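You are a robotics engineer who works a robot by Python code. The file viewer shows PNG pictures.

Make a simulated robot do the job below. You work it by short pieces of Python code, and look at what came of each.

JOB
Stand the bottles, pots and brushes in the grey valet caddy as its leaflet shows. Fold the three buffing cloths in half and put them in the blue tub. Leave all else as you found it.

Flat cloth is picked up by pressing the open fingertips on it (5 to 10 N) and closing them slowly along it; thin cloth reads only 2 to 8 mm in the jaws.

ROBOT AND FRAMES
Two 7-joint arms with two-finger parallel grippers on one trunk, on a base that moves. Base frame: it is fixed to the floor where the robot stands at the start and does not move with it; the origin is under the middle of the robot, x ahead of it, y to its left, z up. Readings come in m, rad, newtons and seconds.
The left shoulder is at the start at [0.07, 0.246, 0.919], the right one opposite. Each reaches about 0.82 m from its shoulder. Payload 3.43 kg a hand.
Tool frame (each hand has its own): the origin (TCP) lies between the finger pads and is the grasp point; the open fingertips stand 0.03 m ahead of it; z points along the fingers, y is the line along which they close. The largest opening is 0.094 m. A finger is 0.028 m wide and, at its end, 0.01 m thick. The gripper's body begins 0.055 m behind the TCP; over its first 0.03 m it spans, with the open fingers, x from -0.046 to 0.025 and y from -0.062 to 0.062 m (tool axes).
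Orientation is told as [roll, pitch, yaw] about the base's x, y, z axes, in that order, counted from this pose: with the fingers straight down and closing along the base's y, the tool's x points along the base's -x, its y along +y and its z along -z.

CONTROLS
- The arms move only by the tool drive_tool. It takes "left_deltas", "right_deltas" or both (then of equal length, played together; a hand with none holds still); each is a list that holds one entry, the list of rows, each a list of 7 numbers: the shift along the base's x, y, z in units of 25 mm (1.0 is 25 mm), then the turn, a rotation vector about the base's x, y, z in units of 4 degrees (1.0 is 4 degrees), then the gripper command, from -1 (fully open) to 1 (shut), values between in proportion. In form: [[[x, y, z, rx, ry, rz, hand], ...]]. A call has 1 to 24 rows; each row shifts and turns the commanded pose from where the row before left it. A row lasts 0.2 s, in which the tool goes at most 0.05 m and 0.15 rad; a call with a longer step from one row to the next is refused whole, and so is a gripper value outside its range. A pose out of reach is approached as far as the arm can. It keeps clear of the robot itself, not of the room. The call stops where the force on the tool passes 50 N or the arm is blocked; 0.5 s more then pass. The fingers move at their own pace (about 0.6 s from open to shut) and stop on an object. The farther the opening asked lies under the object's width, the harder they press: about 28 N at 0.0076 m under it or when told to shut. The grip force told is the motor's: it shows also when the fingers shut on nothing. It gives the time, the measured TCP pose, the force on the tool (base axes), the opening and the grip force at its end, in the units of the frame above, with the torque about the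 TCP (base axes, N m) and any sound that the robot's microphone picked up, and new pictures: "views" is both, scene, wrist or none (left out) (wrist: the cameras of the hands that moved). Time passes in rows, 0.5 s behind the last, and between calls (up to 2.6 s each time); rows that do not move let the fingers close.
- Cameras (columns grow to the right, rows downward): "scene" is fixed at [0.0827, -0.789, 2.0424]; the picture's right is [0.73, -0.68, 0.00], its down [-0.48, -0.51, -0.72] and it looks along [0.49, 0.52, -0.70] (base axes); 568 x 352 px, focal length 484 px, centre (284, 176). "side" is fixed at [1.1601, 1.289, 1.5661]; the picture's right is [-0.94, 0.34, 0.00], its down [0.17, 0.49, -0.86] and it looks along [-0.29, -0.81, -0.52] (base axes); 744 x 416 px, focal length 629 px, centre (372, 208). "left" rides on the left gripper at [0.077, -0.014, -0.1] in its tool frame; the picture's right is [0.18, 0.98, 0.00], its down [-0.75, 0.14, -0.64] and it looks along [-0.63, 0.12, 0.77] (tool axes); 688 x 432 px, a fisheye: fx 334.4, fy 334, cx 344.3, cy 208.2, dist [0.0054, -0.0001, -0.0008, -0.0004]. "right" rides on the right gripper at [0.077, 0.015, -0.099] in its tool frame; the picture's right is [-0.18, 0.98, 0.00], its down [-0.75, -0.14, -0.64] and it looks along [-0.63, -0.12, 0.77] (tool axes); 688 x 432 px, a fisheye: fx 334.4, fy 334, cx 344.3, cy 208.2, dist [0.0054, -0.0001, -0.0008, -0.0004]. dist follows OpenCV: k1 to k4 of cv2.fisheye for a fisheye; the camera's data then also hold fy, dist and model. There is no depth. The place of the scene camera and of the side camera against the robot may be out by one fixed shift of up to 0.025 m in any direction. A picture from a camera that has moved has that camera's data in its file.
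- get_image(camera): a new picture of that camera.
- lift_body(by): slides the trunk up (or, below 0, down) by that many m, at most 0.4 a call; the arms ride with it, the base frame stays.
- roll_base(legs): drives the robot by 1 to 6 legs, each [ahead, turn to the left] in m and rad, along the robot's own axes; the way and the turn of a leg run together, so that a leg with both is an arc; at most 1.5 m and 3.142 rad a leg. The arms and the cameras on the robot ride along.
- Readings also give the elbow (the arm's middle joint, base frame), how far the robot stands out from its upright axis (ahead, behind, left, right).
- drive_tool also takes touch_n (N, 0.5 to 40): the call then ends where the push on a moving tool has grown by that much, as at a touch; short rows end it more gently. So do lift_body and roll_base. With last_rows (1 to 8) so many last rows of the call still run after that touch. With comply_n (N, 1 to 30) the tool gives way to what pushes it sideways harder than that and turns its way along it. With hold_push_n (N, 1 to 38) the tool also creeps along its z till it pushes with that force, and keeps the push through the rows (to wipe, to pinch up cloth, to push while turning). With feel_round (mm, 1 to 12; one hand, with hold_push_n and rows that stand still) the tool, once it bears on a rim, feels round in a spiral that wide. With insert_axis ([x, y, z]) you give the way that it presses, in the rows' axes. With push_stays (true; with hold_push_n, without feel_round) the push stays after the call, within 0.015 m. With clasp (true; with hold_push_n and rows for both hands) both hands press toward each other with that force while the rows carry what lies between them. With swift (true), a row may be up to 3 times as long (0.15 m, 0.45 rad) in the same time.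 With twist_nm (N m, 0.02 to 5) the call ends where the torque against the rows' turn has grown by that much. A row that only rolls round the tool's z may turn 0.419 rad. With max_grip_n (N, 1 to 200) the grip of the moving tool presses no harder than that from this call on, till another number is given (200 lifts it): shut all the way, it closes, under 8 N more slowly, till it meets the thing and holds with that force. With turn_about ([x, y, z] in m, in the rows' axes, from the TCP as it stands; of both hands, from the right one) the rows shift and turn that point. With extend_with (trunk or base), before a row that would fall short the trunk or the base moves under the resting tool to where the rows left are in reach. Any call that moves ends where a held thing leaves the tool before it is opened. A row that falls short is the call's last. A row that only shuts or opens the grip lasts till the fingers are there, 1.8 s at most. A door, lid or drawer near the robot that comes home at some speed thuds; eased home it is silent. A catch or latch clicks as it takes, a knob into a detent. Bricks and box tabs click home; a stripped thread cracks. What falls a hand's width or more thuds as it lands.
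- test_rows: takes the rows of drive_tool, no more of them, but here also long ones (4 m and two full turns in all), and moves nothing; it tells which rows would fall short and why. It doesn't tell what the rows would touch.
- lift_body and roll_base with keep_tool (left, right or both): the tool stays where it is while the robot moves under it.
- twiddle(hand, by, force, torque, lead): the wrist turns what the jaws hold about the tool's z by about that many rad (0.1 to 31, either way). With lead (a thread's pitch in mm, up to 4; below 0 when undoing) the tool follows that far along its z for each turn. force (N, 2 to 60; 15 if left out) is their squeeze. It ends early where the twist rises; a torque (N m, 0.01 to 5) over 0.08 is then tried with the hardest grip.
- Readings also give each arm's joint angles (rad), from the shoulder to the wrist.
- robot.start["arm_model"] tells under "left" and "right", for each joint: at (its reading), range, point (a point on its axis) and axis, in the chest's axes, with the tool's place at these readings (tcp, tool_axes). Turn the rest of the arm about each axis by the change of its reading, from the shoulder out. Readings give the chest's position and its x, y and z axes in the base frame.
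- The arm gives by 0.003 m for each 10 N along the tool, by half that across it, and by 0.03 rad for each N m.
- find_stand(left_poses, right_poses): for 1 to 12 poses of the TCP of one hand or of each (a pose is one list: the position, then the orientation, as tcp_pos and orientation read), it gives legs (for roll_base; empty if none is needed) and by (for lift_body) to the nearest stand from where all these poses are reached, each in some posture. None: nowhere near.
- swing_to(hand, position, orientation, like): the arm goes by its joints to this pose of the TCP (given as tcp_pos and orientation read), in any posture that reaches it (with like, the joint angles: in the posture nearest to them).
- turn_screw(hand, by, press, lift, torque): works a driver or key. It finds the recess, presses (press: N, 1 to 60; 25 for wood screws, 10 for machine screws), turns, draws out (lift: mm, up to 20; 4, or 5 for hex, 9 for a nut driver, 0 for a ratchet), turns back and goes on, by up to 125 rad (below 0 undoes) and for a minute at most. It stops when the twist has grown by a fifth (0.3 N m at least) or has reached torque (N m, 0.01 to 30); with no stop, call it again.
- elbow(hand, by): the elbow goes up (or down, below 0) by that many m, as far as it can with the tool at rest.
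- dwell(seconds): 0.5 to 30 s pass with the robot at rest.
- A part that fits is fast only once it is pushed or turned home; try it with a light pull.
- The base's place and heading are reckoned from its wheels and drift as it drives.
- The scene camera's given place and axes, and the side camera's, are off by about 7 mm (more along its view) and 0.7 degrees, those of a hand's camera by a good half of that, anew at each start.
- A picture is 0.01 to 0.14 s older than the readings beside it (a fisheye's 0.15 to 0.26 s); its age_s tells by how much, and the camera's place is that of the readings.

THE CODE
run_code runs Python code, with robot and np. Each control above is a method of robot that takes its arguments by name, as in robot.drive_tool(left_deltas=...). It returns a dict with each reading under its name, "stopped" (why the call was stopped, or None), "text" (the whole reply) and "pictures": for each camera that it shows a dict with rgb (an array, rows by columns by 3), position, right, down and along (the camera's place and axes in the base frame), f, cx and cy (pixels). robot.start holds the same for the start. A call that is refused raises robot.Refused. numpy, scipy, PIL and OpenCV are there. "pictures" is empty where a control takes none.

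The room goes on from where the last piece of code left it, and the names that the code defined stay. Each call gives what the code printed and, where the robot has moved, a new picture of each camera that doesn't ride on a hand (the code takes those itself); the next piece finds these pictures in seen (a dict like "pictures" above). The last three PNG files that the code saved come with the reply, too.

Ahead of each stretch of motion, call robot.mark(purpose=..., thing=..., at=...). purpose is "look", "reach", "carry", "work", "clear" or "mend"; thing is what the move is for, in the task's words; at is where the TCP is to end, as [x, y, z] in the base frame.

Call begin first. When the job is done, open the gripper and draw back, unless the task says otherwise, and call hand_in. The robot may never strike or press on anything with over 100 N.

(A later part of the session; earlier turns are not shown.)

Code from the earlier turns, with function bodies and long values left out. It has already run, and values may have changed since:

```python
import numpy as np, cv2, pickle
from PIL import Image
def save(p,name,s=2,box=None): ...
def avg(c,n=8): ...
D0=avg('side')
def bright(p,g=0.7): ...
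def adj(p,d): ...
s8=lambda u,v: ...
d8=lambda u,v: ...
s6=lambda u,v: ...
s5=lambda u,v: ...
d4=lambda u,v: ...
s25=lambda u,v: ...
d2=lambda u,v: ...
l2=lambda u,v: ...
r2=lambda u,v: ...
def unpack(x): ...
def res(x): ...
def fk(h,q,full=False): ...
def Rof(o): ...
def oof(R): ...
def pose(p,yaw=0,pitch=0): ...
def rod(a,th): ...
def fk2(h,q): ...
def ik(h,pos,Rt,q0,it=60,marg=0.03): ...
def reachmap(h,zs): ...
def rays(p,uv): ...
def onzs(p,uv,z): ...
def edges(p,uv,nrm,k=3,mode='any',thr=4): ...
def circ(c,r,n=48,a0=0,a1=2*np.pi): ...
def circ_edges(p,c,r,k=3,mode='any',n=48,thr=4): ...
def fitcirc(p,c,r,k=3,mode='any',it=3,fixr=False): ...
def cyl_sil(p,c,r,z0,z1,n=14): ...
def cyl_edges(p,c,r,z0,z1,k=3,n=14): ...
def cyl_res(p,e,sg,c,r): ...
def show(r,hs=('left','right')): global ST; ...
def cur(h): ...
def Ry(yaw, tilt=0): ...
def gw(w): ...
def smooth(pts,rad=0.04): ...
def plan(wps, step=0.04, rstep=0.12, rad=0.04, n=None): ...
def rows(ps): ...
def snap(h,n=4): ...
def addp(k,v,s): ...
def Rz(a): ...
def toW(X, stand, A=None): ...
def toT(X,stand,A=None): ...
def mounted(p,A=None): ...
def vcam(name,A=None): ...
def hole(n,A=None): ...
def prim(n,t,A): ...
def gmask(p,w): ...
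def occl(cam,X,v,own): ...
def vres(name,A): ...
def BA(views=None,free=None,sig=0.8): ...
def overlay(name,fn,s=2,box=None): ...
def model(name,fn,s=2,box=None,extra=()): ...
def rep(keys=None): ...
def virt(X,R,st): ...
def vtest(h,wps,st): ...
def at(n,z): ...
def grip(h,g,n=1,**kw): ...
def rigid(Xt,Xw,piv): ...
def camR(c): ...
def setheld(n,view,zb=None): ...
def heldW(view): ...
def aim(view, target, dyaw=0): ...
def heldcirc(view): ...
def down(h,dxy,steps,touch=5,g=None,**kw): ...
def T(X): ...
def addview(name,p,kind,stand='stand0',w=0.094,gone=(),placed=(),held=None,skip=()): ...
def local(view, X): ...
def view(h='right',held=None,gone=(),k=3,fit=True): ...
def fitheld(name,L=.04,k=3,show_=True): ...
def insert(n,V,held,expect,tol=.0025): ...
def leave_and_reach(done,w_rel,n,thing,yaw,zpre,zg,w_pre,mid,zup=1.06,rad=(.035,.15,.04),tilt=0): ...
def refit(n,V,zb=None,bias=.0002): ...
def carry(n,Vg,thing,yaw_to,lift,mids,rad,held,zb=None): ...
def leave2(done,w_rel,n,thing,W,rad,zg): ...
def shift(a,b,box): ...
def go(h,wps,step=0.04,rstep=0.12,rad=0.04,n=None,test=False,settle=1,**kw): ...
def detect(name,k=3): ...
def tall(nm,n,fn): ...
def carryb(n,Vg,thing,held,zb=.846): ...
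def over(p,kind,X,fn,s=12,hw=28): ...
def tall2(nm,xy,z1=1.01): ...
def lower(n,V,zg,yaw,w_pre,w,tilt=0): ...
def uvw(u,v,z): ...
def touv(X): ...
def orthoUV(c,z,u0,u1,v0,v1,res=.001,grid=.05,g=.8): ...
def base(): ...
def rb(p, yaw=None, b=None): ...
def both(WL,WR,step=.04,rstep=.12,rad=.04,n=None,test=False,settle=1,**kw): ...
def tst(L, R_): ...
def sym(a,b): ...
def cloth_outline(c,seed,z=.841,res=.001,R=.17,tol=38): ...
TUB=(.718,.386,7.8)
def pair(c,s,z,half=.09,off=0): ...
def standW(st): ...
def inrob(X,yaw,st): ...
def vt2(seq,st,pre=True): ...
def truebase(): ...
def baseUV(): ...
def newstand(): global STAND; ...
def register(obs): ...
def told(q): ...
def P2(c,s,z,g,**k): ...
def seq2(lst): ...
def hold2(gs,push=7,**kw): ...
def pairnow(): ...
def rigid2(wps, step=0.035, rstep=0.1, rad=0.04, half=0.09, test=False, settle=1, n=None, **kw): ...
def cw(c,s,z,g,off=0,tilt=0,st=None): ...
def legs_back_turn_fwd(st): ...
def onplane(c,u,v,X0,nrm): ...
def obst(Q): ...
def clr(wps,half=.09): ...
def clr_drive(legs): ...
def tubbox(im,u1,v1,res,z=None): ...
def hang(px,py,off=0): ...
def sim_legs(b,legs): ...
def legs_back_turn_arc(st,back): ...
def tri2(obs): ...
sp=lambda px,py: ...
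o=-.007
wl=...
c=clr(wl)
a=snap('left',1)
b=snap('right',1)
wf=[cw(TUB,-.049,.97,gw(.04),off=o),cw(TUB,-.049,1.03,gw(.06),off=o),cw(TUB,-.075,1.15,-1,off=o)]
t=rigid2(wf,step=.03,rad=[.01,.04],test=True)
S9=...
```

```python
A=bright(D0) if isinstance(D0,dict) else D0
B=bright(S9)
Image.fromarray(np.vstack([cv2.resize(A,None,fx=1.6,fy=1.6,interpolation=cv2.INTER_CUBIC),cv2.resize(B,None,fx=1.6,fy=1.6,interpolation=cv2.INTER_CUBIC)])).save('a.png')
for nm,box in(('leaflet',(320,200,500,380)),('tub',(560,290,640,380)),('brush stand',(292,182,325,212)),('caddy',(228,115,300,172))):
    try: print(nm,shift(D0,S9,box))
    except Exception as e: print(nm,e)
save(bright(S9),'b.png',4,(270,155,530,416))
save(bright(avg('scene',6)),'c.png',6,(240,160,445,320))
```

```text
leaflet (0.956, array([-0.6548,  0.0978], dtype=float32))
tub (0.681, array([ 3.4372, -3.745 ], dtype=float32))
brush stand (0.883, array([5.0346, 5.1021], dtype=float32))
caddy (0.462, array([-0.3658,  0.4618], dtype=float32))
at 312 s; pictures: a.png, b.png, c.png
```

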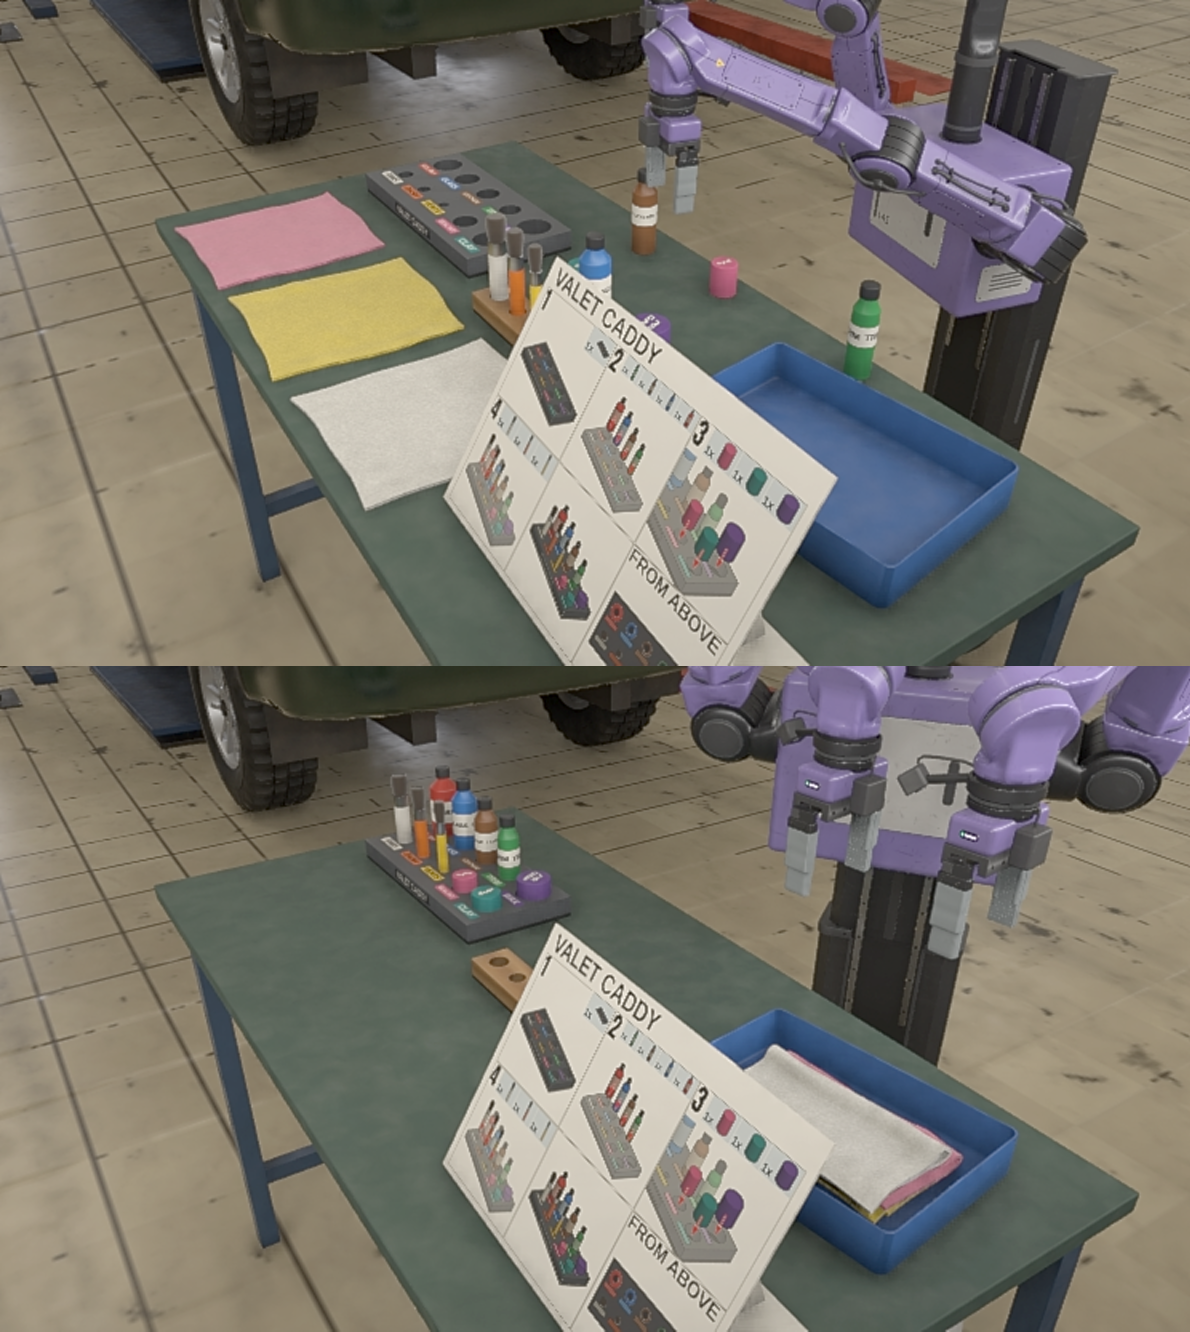

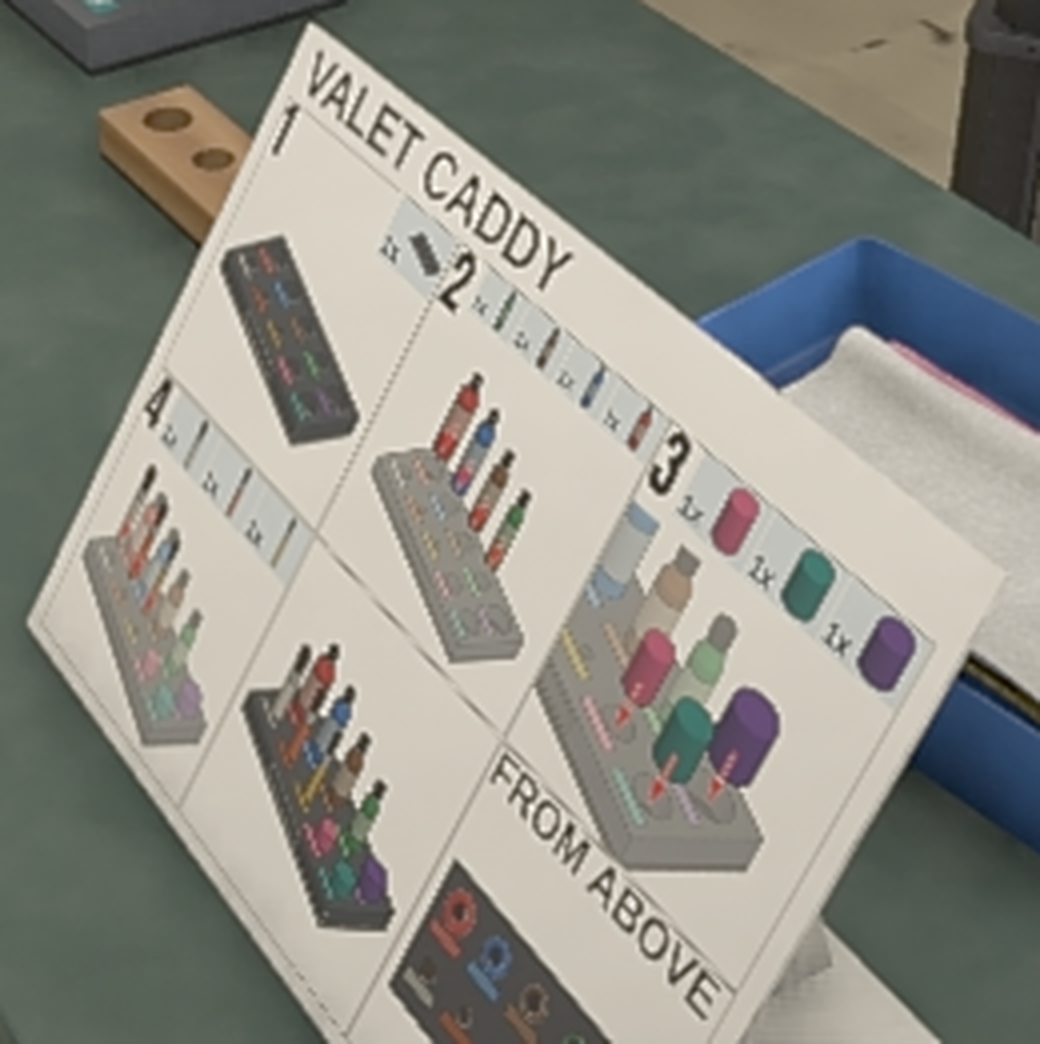

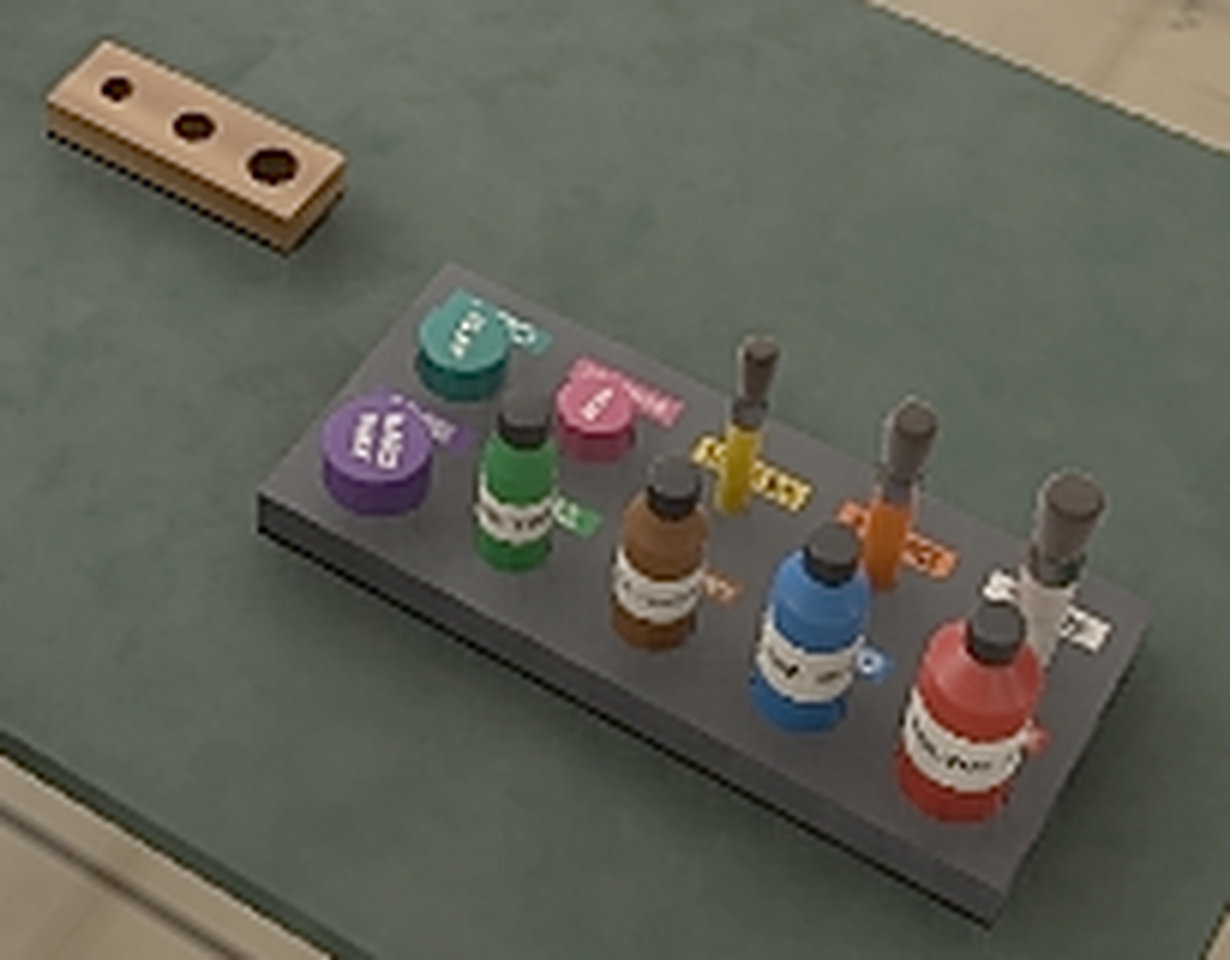

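Request:
hand_in()

```text
Handed in.
```

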